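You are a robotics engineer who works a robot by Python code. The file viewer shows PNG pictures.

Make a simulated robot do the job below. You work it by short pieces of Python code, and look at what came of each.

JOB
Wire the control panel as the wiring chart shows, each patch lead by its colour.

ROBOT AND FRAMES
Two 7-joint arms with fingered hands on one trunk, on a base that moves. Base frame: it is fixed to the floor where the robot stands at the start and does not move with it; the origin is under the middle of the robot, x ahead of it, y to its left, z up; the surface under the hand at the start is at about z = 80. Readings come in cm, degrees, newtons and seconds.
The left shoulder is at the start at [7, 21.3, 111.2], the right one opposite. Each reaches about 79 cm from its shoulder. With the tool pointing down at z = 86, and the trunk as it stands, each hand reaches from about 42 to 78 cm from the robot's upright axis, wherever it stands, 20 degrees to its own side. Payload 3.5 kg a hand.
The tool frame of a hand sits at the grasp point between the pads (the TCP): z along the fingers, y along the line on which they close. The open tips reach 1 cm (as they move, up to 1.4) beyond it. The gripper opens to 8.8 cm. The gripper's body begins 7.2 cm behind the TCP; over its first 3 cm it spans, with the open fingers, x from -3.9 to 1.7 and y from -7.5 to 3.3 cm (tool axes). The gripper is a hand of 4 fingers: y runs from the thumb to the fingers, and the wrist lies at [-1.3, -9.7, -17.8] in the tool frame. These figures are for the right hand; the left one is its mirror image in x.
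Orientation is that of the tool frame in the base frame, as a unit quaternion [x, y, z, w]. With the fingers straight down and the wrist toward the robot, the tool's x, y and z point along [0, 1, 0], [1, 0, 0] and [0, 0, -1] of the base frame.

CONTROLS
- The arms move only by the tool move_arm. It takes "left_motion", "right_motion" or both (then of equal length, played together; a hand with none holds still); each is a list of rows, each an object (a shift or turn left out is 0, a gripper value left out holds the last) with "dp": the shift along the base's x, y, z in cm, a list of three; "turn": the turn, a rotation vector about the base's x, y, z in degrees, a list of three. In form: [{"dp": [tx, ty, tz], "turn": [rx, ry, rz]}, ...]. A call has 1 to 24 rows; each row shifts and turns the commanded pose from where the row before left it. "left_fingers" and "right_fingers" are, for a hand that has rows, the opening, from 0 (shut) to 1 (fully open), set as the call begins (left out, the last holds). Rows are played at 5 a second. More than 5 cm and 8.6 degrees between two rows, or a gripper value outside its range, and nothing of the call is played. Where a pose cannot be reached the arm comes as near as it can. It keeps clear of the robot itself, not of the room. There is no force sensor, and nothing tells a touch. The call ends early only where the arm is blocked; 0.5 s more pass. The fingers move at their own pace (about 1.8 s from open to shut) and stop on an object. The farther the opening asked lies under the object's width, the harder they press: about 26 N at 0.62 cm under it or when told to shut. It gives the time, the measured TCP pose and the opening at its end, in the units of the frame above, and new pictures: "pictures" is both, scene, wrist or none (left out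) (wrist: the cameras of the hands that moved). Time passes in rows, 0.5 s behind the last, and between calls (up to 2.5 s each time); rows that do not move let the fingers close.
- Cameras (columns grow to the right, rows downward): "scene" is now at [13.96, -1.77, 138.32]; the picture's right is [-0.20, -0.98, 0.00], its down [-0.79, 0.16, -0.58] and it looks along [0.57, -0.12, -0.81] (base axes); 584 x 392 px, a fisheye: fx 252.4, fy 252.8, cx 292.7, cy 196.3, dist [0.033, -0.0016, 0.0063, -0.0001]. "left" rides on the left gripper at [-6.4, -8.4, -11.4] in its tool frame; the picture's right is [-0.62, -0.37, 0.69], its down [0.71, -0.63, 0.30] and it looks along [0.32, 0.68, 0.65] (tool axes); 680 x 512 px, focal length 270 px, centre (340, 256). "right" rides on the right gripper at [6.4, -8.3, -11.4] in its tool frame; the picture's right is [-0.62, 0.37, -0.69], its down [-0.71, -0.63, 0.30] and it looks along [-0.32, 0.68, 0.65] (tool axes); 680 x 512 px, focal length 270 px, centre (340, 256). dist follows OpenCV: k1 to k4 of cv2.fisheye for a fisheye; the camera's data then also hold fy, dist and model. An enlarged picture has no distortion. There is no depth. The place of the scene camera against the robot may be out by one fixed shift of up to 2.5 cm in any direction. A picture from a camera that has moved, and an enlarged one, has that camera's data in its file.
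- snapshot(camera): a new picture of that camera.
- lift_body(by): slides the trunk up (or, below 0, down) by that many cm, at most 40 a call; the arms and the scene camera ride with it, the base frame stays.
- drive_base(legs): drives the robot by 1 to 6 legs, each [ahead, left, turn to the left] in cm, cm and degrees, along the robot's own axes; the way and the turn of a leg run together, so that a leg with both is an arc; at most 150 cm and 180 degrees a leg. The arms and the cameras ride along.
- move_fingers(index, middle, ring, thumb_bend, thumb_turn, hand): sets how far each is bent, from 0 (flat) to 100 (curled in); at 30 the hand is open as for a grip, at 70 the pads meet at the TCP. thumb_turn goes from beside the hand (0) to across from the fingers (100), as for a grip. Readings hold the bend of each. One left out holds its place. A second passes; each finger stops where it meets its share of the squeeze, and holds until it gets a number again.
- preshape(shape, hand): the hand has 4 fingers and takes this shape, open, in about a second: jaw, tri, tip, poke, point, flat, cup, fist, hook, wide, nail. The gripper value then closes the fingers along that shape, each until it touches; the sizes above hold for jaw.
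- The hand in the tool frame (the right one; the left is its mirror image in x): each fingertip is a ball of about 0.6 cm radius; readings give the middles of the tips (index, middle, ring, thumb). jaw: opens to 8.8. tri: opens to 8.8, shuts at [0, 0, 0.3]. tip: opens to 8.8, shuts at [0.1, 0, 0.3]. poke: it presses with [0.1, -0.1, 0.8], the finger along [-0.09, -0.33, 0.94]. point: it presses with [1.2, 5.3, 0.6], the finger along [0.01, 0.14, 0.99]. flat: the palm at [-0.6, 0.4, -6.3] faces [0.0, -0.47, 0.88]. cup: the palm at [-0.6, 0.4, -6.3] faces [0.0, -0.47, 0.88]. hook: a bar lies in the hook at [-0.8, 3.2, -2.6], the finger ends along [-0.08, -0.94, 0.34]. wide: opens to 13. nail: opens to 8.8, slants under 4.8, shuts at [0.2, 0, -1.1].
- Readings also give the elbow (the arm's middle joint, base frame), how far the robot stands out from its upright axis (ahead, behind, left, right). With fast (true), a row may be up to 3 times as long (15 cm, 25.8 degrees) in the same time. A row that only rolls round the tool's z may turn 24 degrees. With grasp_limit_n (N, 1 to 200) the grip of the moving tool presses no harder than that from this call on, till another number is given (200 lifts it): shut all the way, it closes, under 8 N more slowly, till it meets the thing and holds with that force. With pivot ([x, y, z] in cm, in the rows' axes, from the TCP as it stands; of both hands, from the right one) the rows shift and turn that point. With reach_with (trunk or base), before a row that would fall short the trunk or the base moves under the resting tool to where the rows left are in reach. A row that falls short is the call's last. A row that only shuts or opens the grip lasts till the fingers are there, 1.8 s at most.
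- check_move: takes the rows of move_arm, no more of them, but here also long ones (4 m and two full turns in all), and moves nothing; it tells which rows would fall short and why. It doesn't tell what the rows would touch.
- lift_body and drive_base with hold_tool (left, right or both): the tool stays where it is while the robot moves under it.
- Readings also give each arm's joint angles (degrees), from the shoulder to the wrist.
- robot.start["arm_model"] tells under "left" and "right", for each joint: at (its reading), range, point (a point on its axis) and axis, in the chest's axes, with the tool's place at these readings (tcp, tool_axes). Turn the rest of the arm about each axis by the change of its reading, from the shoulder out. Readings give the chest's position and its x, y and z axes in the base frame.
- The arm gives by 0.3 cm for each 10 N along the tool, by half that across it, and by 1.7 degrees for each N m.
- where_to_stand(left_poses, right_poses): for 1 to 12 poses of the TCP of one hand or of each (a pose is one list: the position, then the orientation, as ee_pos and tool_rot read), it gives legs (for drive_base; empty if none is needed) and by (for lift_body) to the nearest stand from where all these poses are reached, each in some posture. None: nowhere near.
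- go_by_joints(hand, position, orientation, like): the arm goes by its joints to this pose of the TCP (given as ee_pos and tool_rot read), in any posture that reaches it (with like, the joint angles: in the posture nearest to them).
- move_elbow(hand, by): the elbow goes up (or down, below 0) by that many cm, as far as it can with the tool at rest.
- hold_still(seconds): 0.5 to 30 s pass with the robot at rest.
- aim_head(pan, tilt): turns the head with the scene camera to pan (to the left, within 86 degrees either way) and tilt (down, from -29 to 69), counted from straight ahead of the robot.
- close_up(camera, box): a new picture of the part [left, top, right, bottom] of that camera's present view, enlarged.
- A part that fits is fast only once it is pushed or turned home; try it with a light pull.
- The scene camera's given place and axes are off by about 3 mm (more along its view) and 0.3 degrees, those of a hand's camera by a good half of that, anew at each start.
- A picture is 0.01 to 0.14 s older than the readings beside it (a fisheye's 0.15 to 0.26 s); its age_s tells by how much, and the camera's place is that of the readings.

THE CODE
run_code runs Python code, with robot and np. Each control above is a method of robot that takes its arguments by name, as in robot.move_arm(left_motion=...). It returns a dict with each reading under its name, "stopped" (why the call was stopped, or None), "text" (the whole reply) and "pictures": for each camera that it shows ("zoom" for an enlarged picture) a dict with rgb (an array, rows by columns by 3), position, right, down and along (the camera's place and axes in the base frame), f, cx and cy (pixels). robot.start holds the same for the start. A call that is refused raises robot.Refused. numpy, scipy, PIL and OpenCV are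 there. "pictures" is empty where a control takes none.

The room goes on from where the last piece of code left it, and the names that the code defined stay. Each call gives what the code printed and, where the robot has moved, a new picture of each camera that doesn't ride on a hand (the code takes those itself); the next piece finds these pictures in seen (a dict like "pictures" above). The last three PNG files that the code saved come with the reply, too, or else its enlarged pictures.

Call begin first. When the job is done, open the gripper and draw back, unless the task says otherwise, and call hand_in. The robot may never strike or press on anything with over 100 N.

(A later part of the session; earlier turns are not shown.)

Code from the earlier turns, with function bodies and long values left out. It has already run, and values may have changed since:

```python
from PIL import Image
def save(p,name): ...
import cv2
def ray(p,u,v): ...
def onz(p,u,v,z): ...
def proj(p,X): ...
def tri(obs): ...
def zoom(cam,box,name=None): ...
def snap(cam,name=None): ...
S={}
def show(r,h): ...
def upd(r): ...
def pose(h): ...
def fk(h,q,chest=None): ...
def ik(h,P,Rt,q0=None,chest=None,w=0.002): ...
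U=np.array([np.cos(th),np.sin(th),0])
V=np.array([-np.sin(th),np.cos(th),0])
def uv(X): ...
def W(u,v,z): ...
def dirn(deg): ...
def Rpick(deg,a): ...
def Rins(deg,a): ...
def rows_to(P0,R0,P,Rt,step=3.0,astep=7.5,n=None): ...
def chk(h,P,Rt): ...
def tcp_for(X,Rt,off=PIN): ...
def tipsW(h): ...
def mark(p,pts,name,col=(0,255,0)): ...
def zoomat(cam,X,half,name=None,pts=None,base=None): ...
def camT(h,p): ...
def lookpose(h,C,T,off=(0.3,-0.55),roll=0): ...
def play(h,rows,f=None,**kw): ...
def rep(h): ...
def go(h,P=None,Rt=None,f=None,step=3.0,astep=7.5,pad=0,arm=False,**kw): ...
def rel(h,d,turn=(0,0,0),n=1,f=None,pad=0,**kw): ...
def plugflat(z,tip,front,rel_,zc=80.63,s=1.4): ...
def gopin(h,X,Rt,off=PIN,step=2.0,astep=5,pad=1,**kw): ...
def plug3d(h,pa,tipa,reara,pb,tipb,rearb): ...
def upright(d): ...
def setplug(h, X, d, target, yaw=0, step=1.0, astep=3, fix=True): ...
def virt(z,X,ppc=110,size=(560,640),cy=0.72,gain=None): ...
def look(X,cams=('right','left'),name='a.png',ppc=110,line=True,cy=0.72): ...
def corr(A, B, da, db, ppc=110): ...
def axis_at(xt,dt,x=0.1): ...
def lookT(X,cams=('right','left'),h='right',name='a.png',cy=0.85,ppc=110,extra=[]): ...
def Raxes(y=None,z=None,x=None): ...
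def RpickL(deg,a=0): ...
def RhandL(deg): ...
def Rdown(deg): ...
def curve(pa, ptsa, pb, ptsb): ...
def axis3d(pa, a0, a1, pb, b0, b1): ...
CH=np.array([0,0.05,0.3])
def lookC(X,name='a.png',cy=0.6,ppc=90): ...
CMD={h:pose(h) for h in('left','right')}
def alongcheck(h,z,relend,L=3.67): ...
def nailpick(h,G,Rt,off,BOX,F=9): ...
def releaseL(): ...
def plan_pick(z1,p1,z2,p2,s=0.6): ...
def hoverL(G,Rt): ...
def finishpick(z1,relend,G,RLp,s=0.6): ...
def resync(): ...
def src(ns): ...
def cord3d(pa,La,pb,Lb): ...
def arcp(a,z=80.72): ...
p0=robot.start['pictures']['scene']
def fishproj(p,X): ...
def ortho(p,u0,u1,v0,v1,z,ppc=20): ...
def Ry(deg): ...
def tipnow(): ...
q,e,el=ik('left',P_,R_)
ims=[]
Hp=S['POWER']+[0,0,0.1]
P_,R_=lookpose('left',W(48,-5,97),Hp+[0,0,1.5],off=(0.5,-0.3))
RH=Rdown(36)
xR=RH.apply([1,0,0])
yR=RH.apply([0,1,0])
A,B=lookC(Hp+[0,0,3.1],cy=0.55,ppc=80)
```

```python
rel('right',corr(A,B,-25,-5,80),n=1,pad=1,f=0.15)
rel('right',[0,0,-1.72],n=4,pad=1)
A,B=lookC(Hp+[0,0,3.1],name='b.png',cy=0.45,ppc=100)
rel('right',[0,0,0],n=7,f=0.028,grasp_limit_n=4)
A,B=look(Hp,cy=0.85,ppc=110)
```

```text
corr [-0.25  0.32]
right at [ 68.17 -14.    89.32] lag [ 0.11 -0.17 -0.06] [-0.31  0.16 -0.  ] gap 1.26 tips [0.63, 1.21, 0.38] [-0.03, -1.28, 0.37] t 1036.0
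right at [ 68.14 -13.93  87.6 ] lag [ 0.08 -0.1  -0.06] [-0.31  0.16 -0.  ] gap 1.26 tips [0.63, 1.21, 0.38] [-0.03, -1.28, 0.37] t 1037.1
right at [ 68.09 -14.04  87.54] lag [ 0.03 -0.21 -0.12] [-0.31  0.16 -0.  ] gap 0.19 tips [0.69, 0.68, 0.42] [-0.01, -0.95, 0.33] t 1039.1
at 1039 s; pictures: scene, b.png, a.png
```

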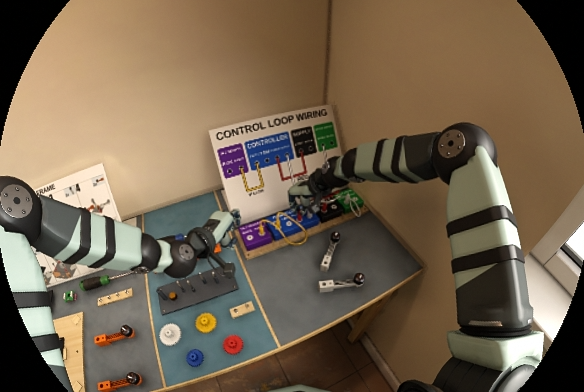

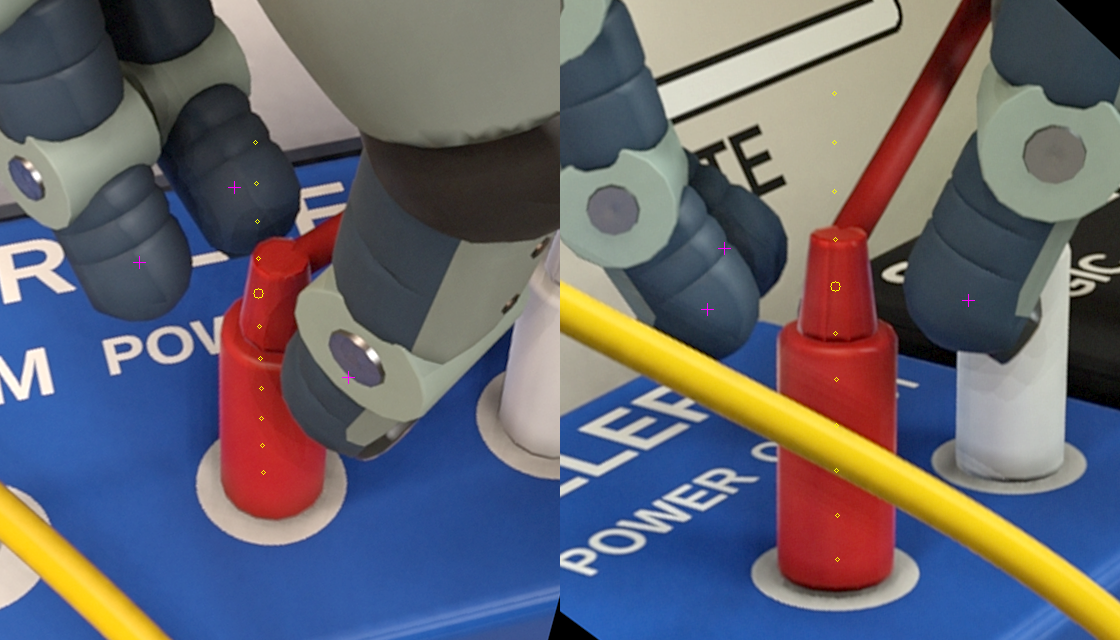

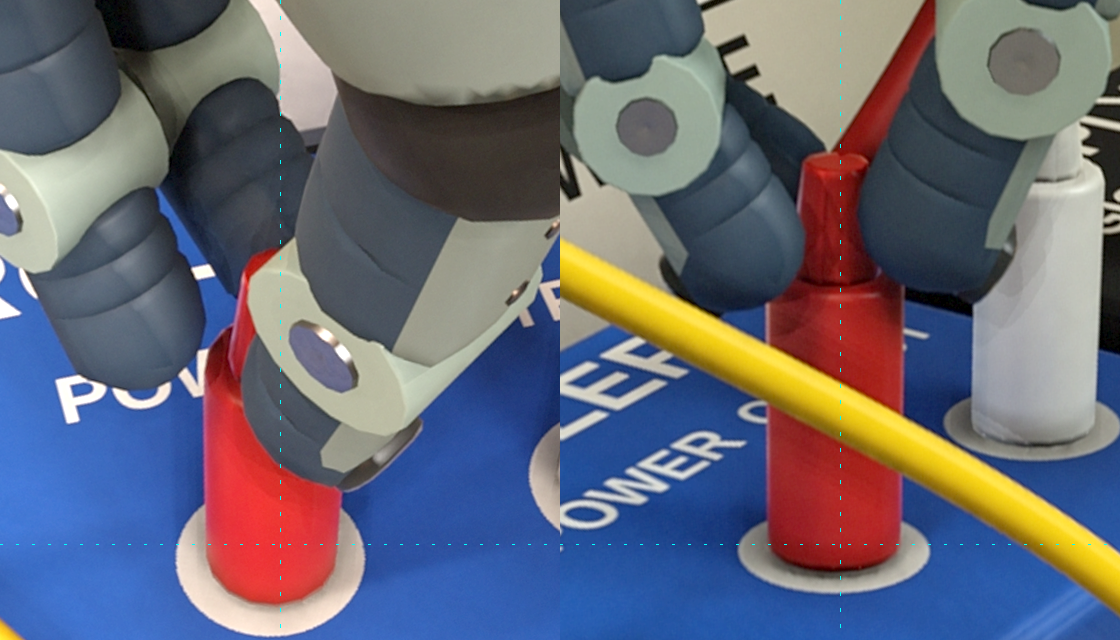

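```python
rel('right',-0.25*xR+[0,0,-0.1],n=2,pad=1)
rel('right',np.array([0,0,-0.45])-0.04*yR,n=2,pad=1)
A,B=look(Hp,cy=0.85,ppc=110,name='b.png')
rel('right',np.array([0,0,-0.45])-0.08*yR,n=2,pad=1,f=0.028,grasp_limit_n=7)
A,B=look(Hp,cy=0.85,ppc=110)
```

```text
right at [ 68.21 -14.11  87.5 ] lag [ 0.   -0.08 -0.06] [-0.31  0.16 -0.  ] gap 0.18 tips [0.69, 0.68, 0.42] [-0.01, -0.75, 0.25] t 1040.1
right at [ 68.36 -14.18  87.27] lag [ 0.19 -0.12  0.16] [-0.2  0.1 -0. ] gap 0.29 tips [0.69, 0.82, 0.29] [0.03, -0.67, 0.2] t 1041.2
right at [ 68.25 -14.15  87.11] lag [ 0.14 -0.05  0.45] [-0.16 -0.31 -0.  ] gap 0.35 tips [0.69, 0.82, 0.29] [0.03, -0.58, 0.23] t 1041.9
at 1042 s; pictures: scene, b.png, a.png
```

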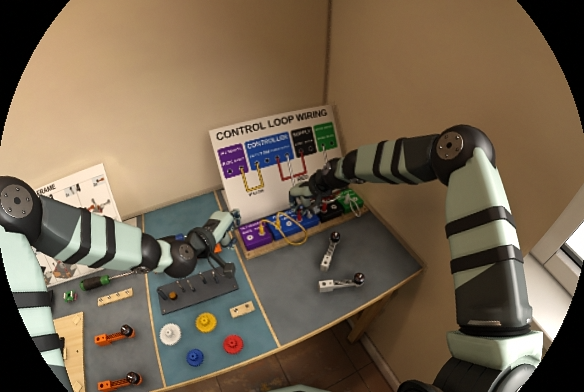

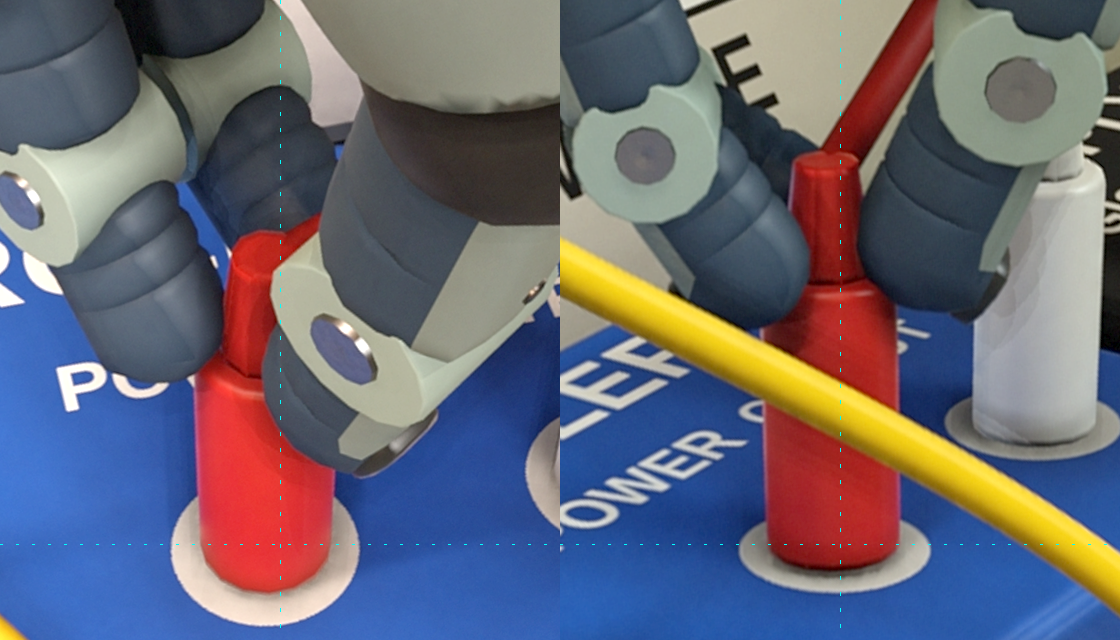

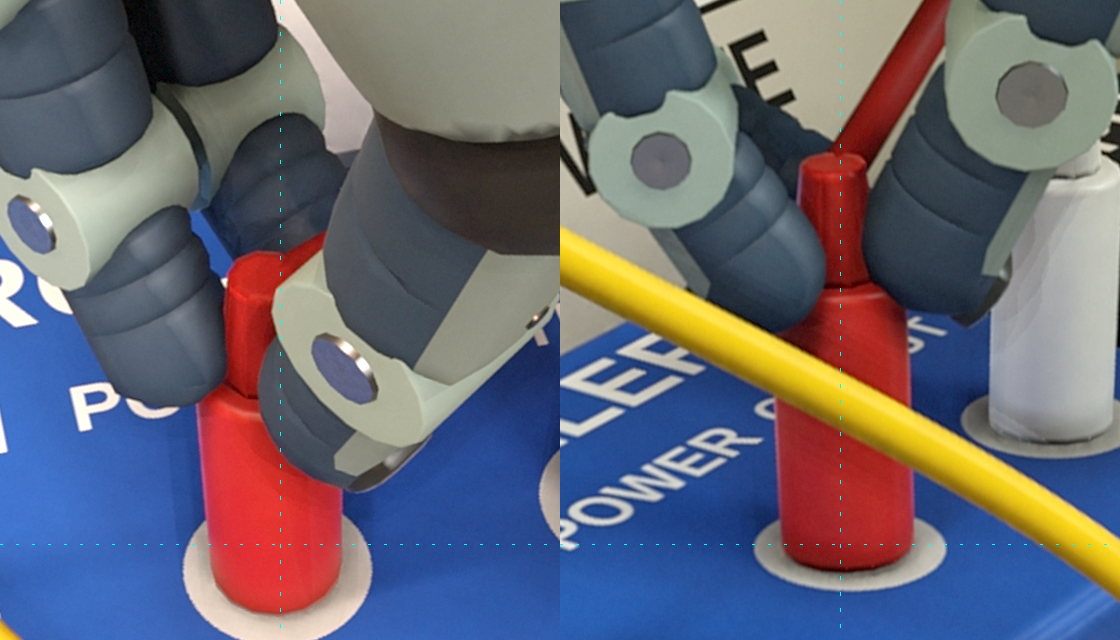

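```python
rel('right',corr(A,B,16,16)+[0,0,-0.3]-0.04*yR,n=2,pad=1)
A,B=look(Hp,cy=0.85,ppc=110,name='b.png')
rel('right',np.array([0,0,0.85])+0.15*yR,n=3,pad=1,f=0.028,grasp_limit_n=4)
rel('right',[0,0,0],n=5,f=0.2,grasp_limit_n=10)
rel('right',[0,0,2.0],n=3,pad=1)
A,B=look(Hp,cy=0.85,ppc=110)
```

```text
corr [-0.06 -0.14]
right at [ 68.31 -14.24  87.12] lag [0.29 0.03 0.76] [-0.06 -0.61 -0.  ] gap 0.38 tips [0.65, 0.75, 0.25] [0.0, -0.75, 0.18] t 1042.7
right at [ 68.25 -14.41  87.23] lag [ 0.11 -0.23  0.02] [-0.26  0.   -0.1 ] gap 0.11 tips [0.79, 0.82, 0.46] [-0.01, -0.57, 0.22] t 1044.0
right at [ 68.24 -14.33  87.19] lag [ 0.1  -0.15 -0.02] [-0.31  0.16 -0.1 ] gap 1.72 tips [0.81, 1.57, 0.33] [-0.06, -1.54, 0.26] t 1045.7
right at [ 68.19 -14.29  89.14] lag [ 0.05 -0.11 -0.07] [-0.26  0.   -0.1 ] gap 1.72 tips [0.81, 1.57, 0.33] [-0.06, -1.54, 0.26] t 1046.8
at 1047 s; pictures: scene, b.png, a.png
```

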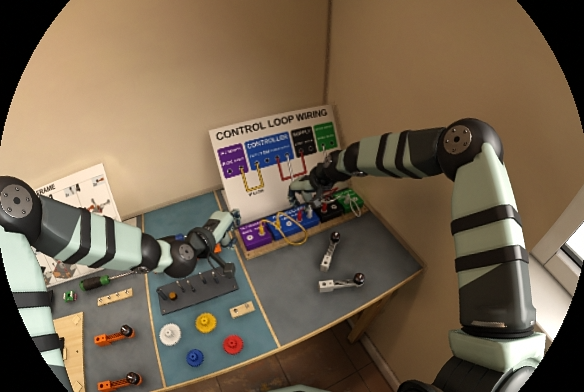

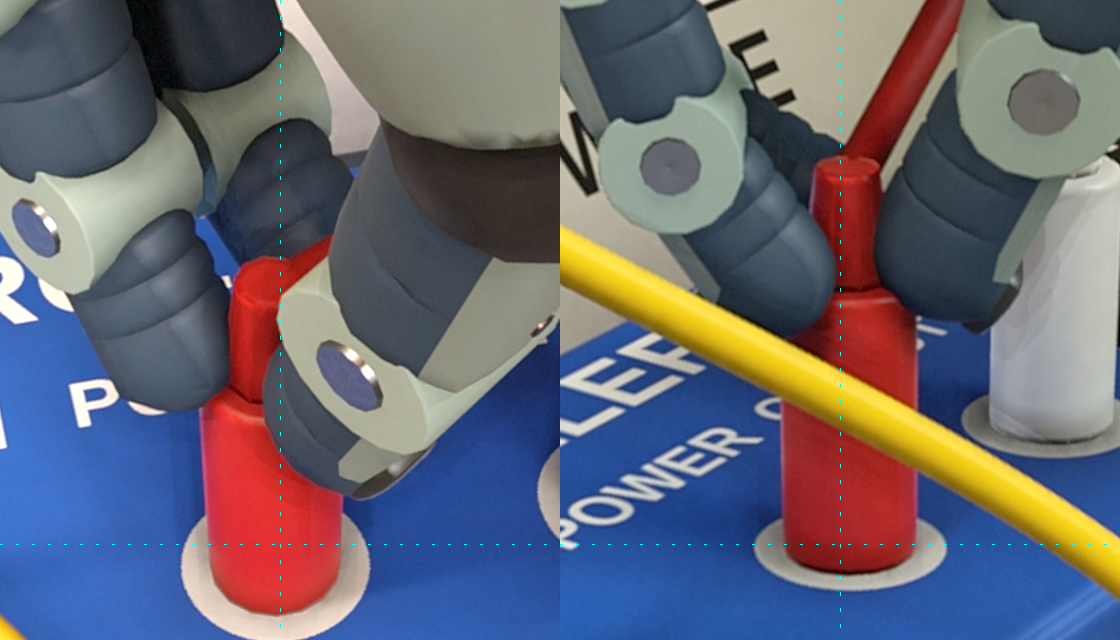

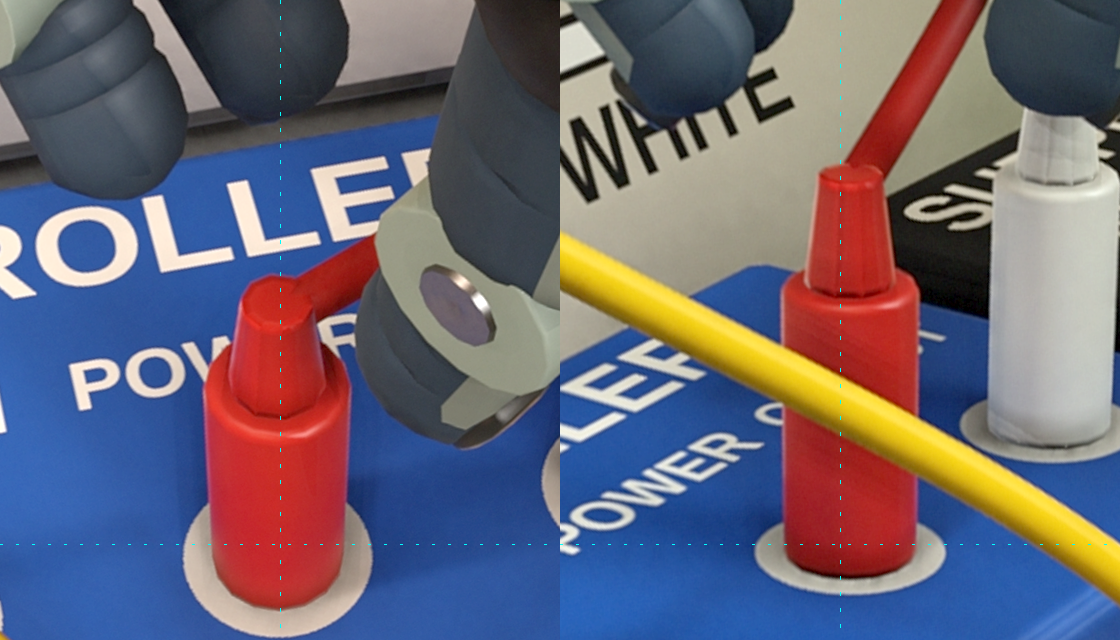

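```python
rel('right',np.array([0,0,4.0])+1.0*V,n=4)
rel('right',np.array([0,0,5.0])+1.5*V-3*U,n=3)
go('right',W(49,-31,104),Rdown(15),step=2.5,pad=0,arm=True)
P_,R_=lookpose('left',W(45,-12,96.5),W(63.8,-31,85),off=(0.45,-0.35))
go('left',P_+[0,0,1],R_,step=2.5,astep=6,pad=2,arm=True)
ims=[]
for n in ('ANGLE','INPUT','POWER','OUTPUT','LOGIC','SPEED'):
    z=zoomat('left',S[n]+[0,0,1],42);p=virt(z,S[n],120,cy=0.6);im=p['rgb'][150:520,90:470].copy()
    cv2.putText(im,n,(5,25),0,0.8,(255,255,0),2);ims.append(im)
Image.fromarray(np.vstack([np.hstack(ims[:3]),np.hstack(ims[3:])])).save('a.png')
```

```text
right at [ 67.88 -13.32  93.21] lag [-0.05 -0.12 -0.  ] [-0.31  0.16 -0.1 ] gap 1.72 tips [0.81, 1.57, 0.33] [-0.06, -1.54, 0.26] t 1048.0
right at [ 64.61 -12.62  98.19] lag [-0.07 -0.24 -0.02] [-0.36  0.05 -0.1 ] gap 1.72 tips [0.81, 1.57, 0.33] [-0.06, -1.54, 0.26] t 1049.0
right at [ 54.63 -20.13 103.8 ] lag [ 0.17 -0.23 -0.2 ] [-0.11  0.23  0.11] gap 1.72 tips [0.81, 1.57, 0.33] [-0.06, -1.54, 0.26] t 1050.8
   q [165.  33.  21. 120.  28. -12. -30.] elbow uv [ 14.39 -38.85 134.86]
left at [59.63 -1.11 89.72] lag [-0.08 -0.11 -0.14] [ 0.32 -0.04 -0.18] gap 2.91 tips [-0.21, 2.12, -1.1] [-0.15, -2.21, -1.13] t 1052.0
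   q [125.   1.  37. 113.  20.  45.  -6.] elbow uv [ 42.02  12.99 126.09]
at 1052 s; pictures: scene, a.png
```

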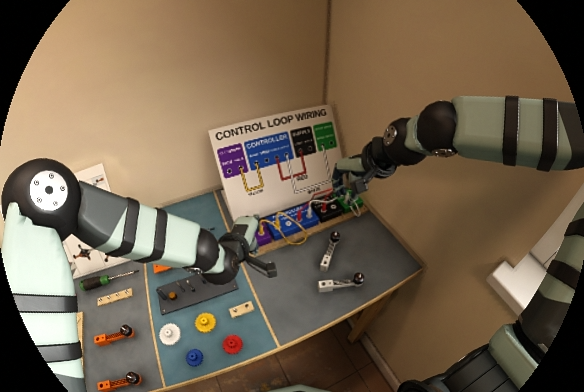

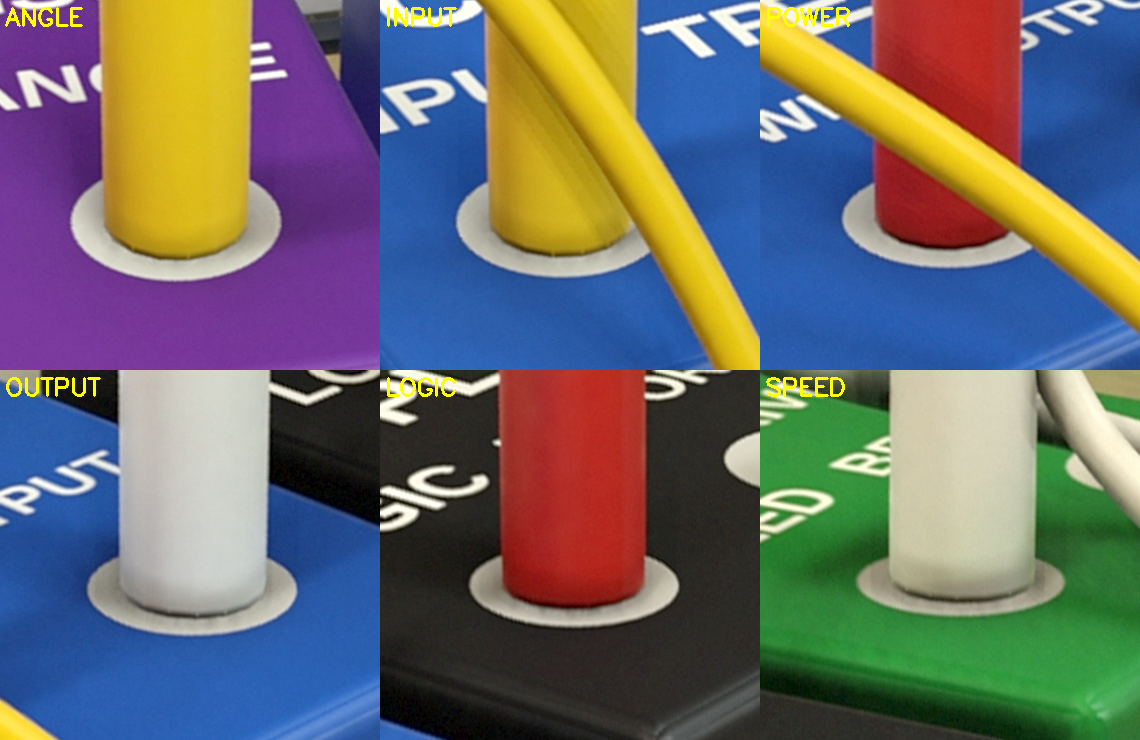

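```python
go('left',CMD['left'][0]+[0,0,7]+3*V-2*U,step=2.5)
go('left',np.array([52,24,104.]),Rdown(0),step=3,astep=6,pad=0,arm=True)
upd(robot.preshape(shape='jaw',hand='left'));upd(robot.preshape(shape='jaw',hand='right'))
rel('left',[0,0,0],n=4,f=1.0);
go('right',W(46,-31,106),Rdown(5),step=2.5,pad=3,arm=True,f=1.0)
upd(robot.aim_head(pan=0,tilt=50));upd(robot.hold_still(seconds=3))
p1=snap('scene')
Image.fromarray(np.hstack([ortho(p0,33,92,-54,18,81.5,ppc=10),ortho(p1,33,92,-54,18,81.5,ppc=10)])).save('a.png')
z3=zoomat('scene',W(66,-29,89),75,'b.png')
```

```text
left at [56.99  1.48 96.66] lag [-0.13 -0.03 -0.2 ] [ 0.32 -0.04 -0.18] gap 2.91 tips [-0.21, 2.12, -1.1] [-0.15, -2.21, -1.13] t 1053.3
left at [ 51.89  23.88 104.03] lag [-0.11 -0.12  0.03] [ 0.24  0.08 -0.32] gap 2.91 tips [-0.21, 2.12, -1.1] [-0.15, -2.21, -1.13] t 1055.7
   q [167.  35.  27. 127.  43.  -6. -14.] elbow uv [ 28.45  33.29 134.73]
left at [ 51.88  23.9  104.  ] lag [-0.12 -0.1   0.  ] [ 0.08  0.08 -0.32] gap 8.34 tips [-0.54, 4.87, 0.28] [0.02, -4.99, 0.12] t 1058.5
right at [ 51.56 -20.68 105.98] lag [ 0.03 -0.15 -0.02] [-0.25  0.07 -0.22] gap 8.61 tips [0.55, 4.99, 0.17] [-0.03, -5.03, 0.14] t 1060.0
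   q [170.  35.  26. 126.  41. -11. -18.] elbow uv [ 11.2  -39.12 135.42]
at 1064 s; pictures: scene, a.png, b.png
```

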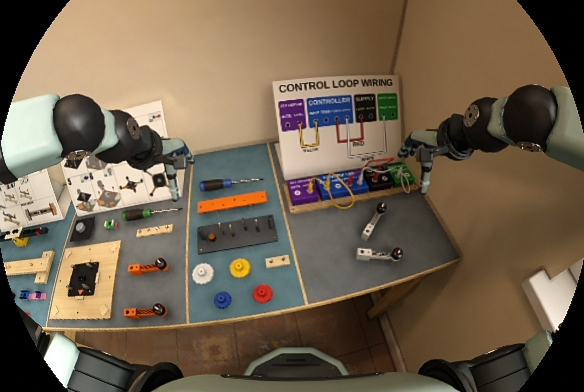

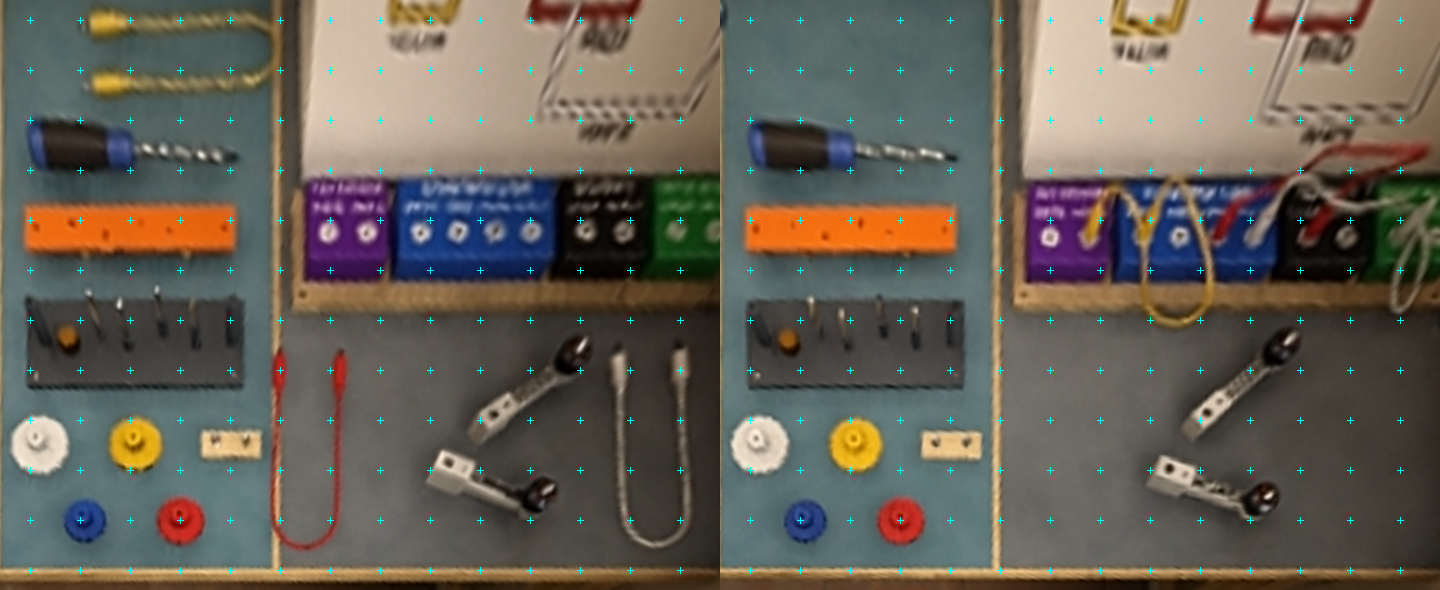

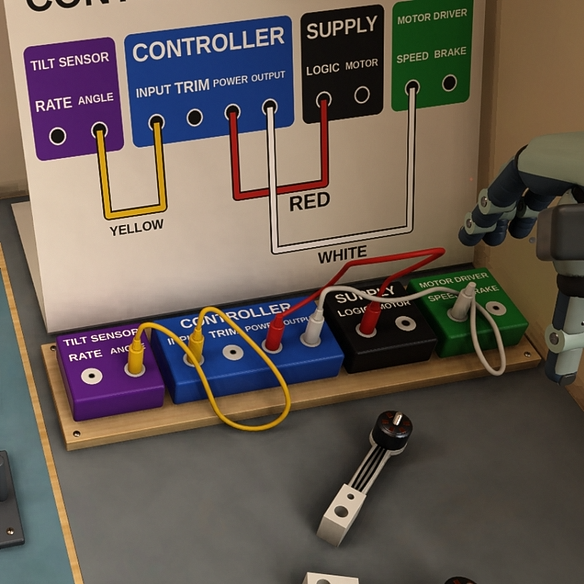

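Request:
hand_in()

```text
Handed in.
```

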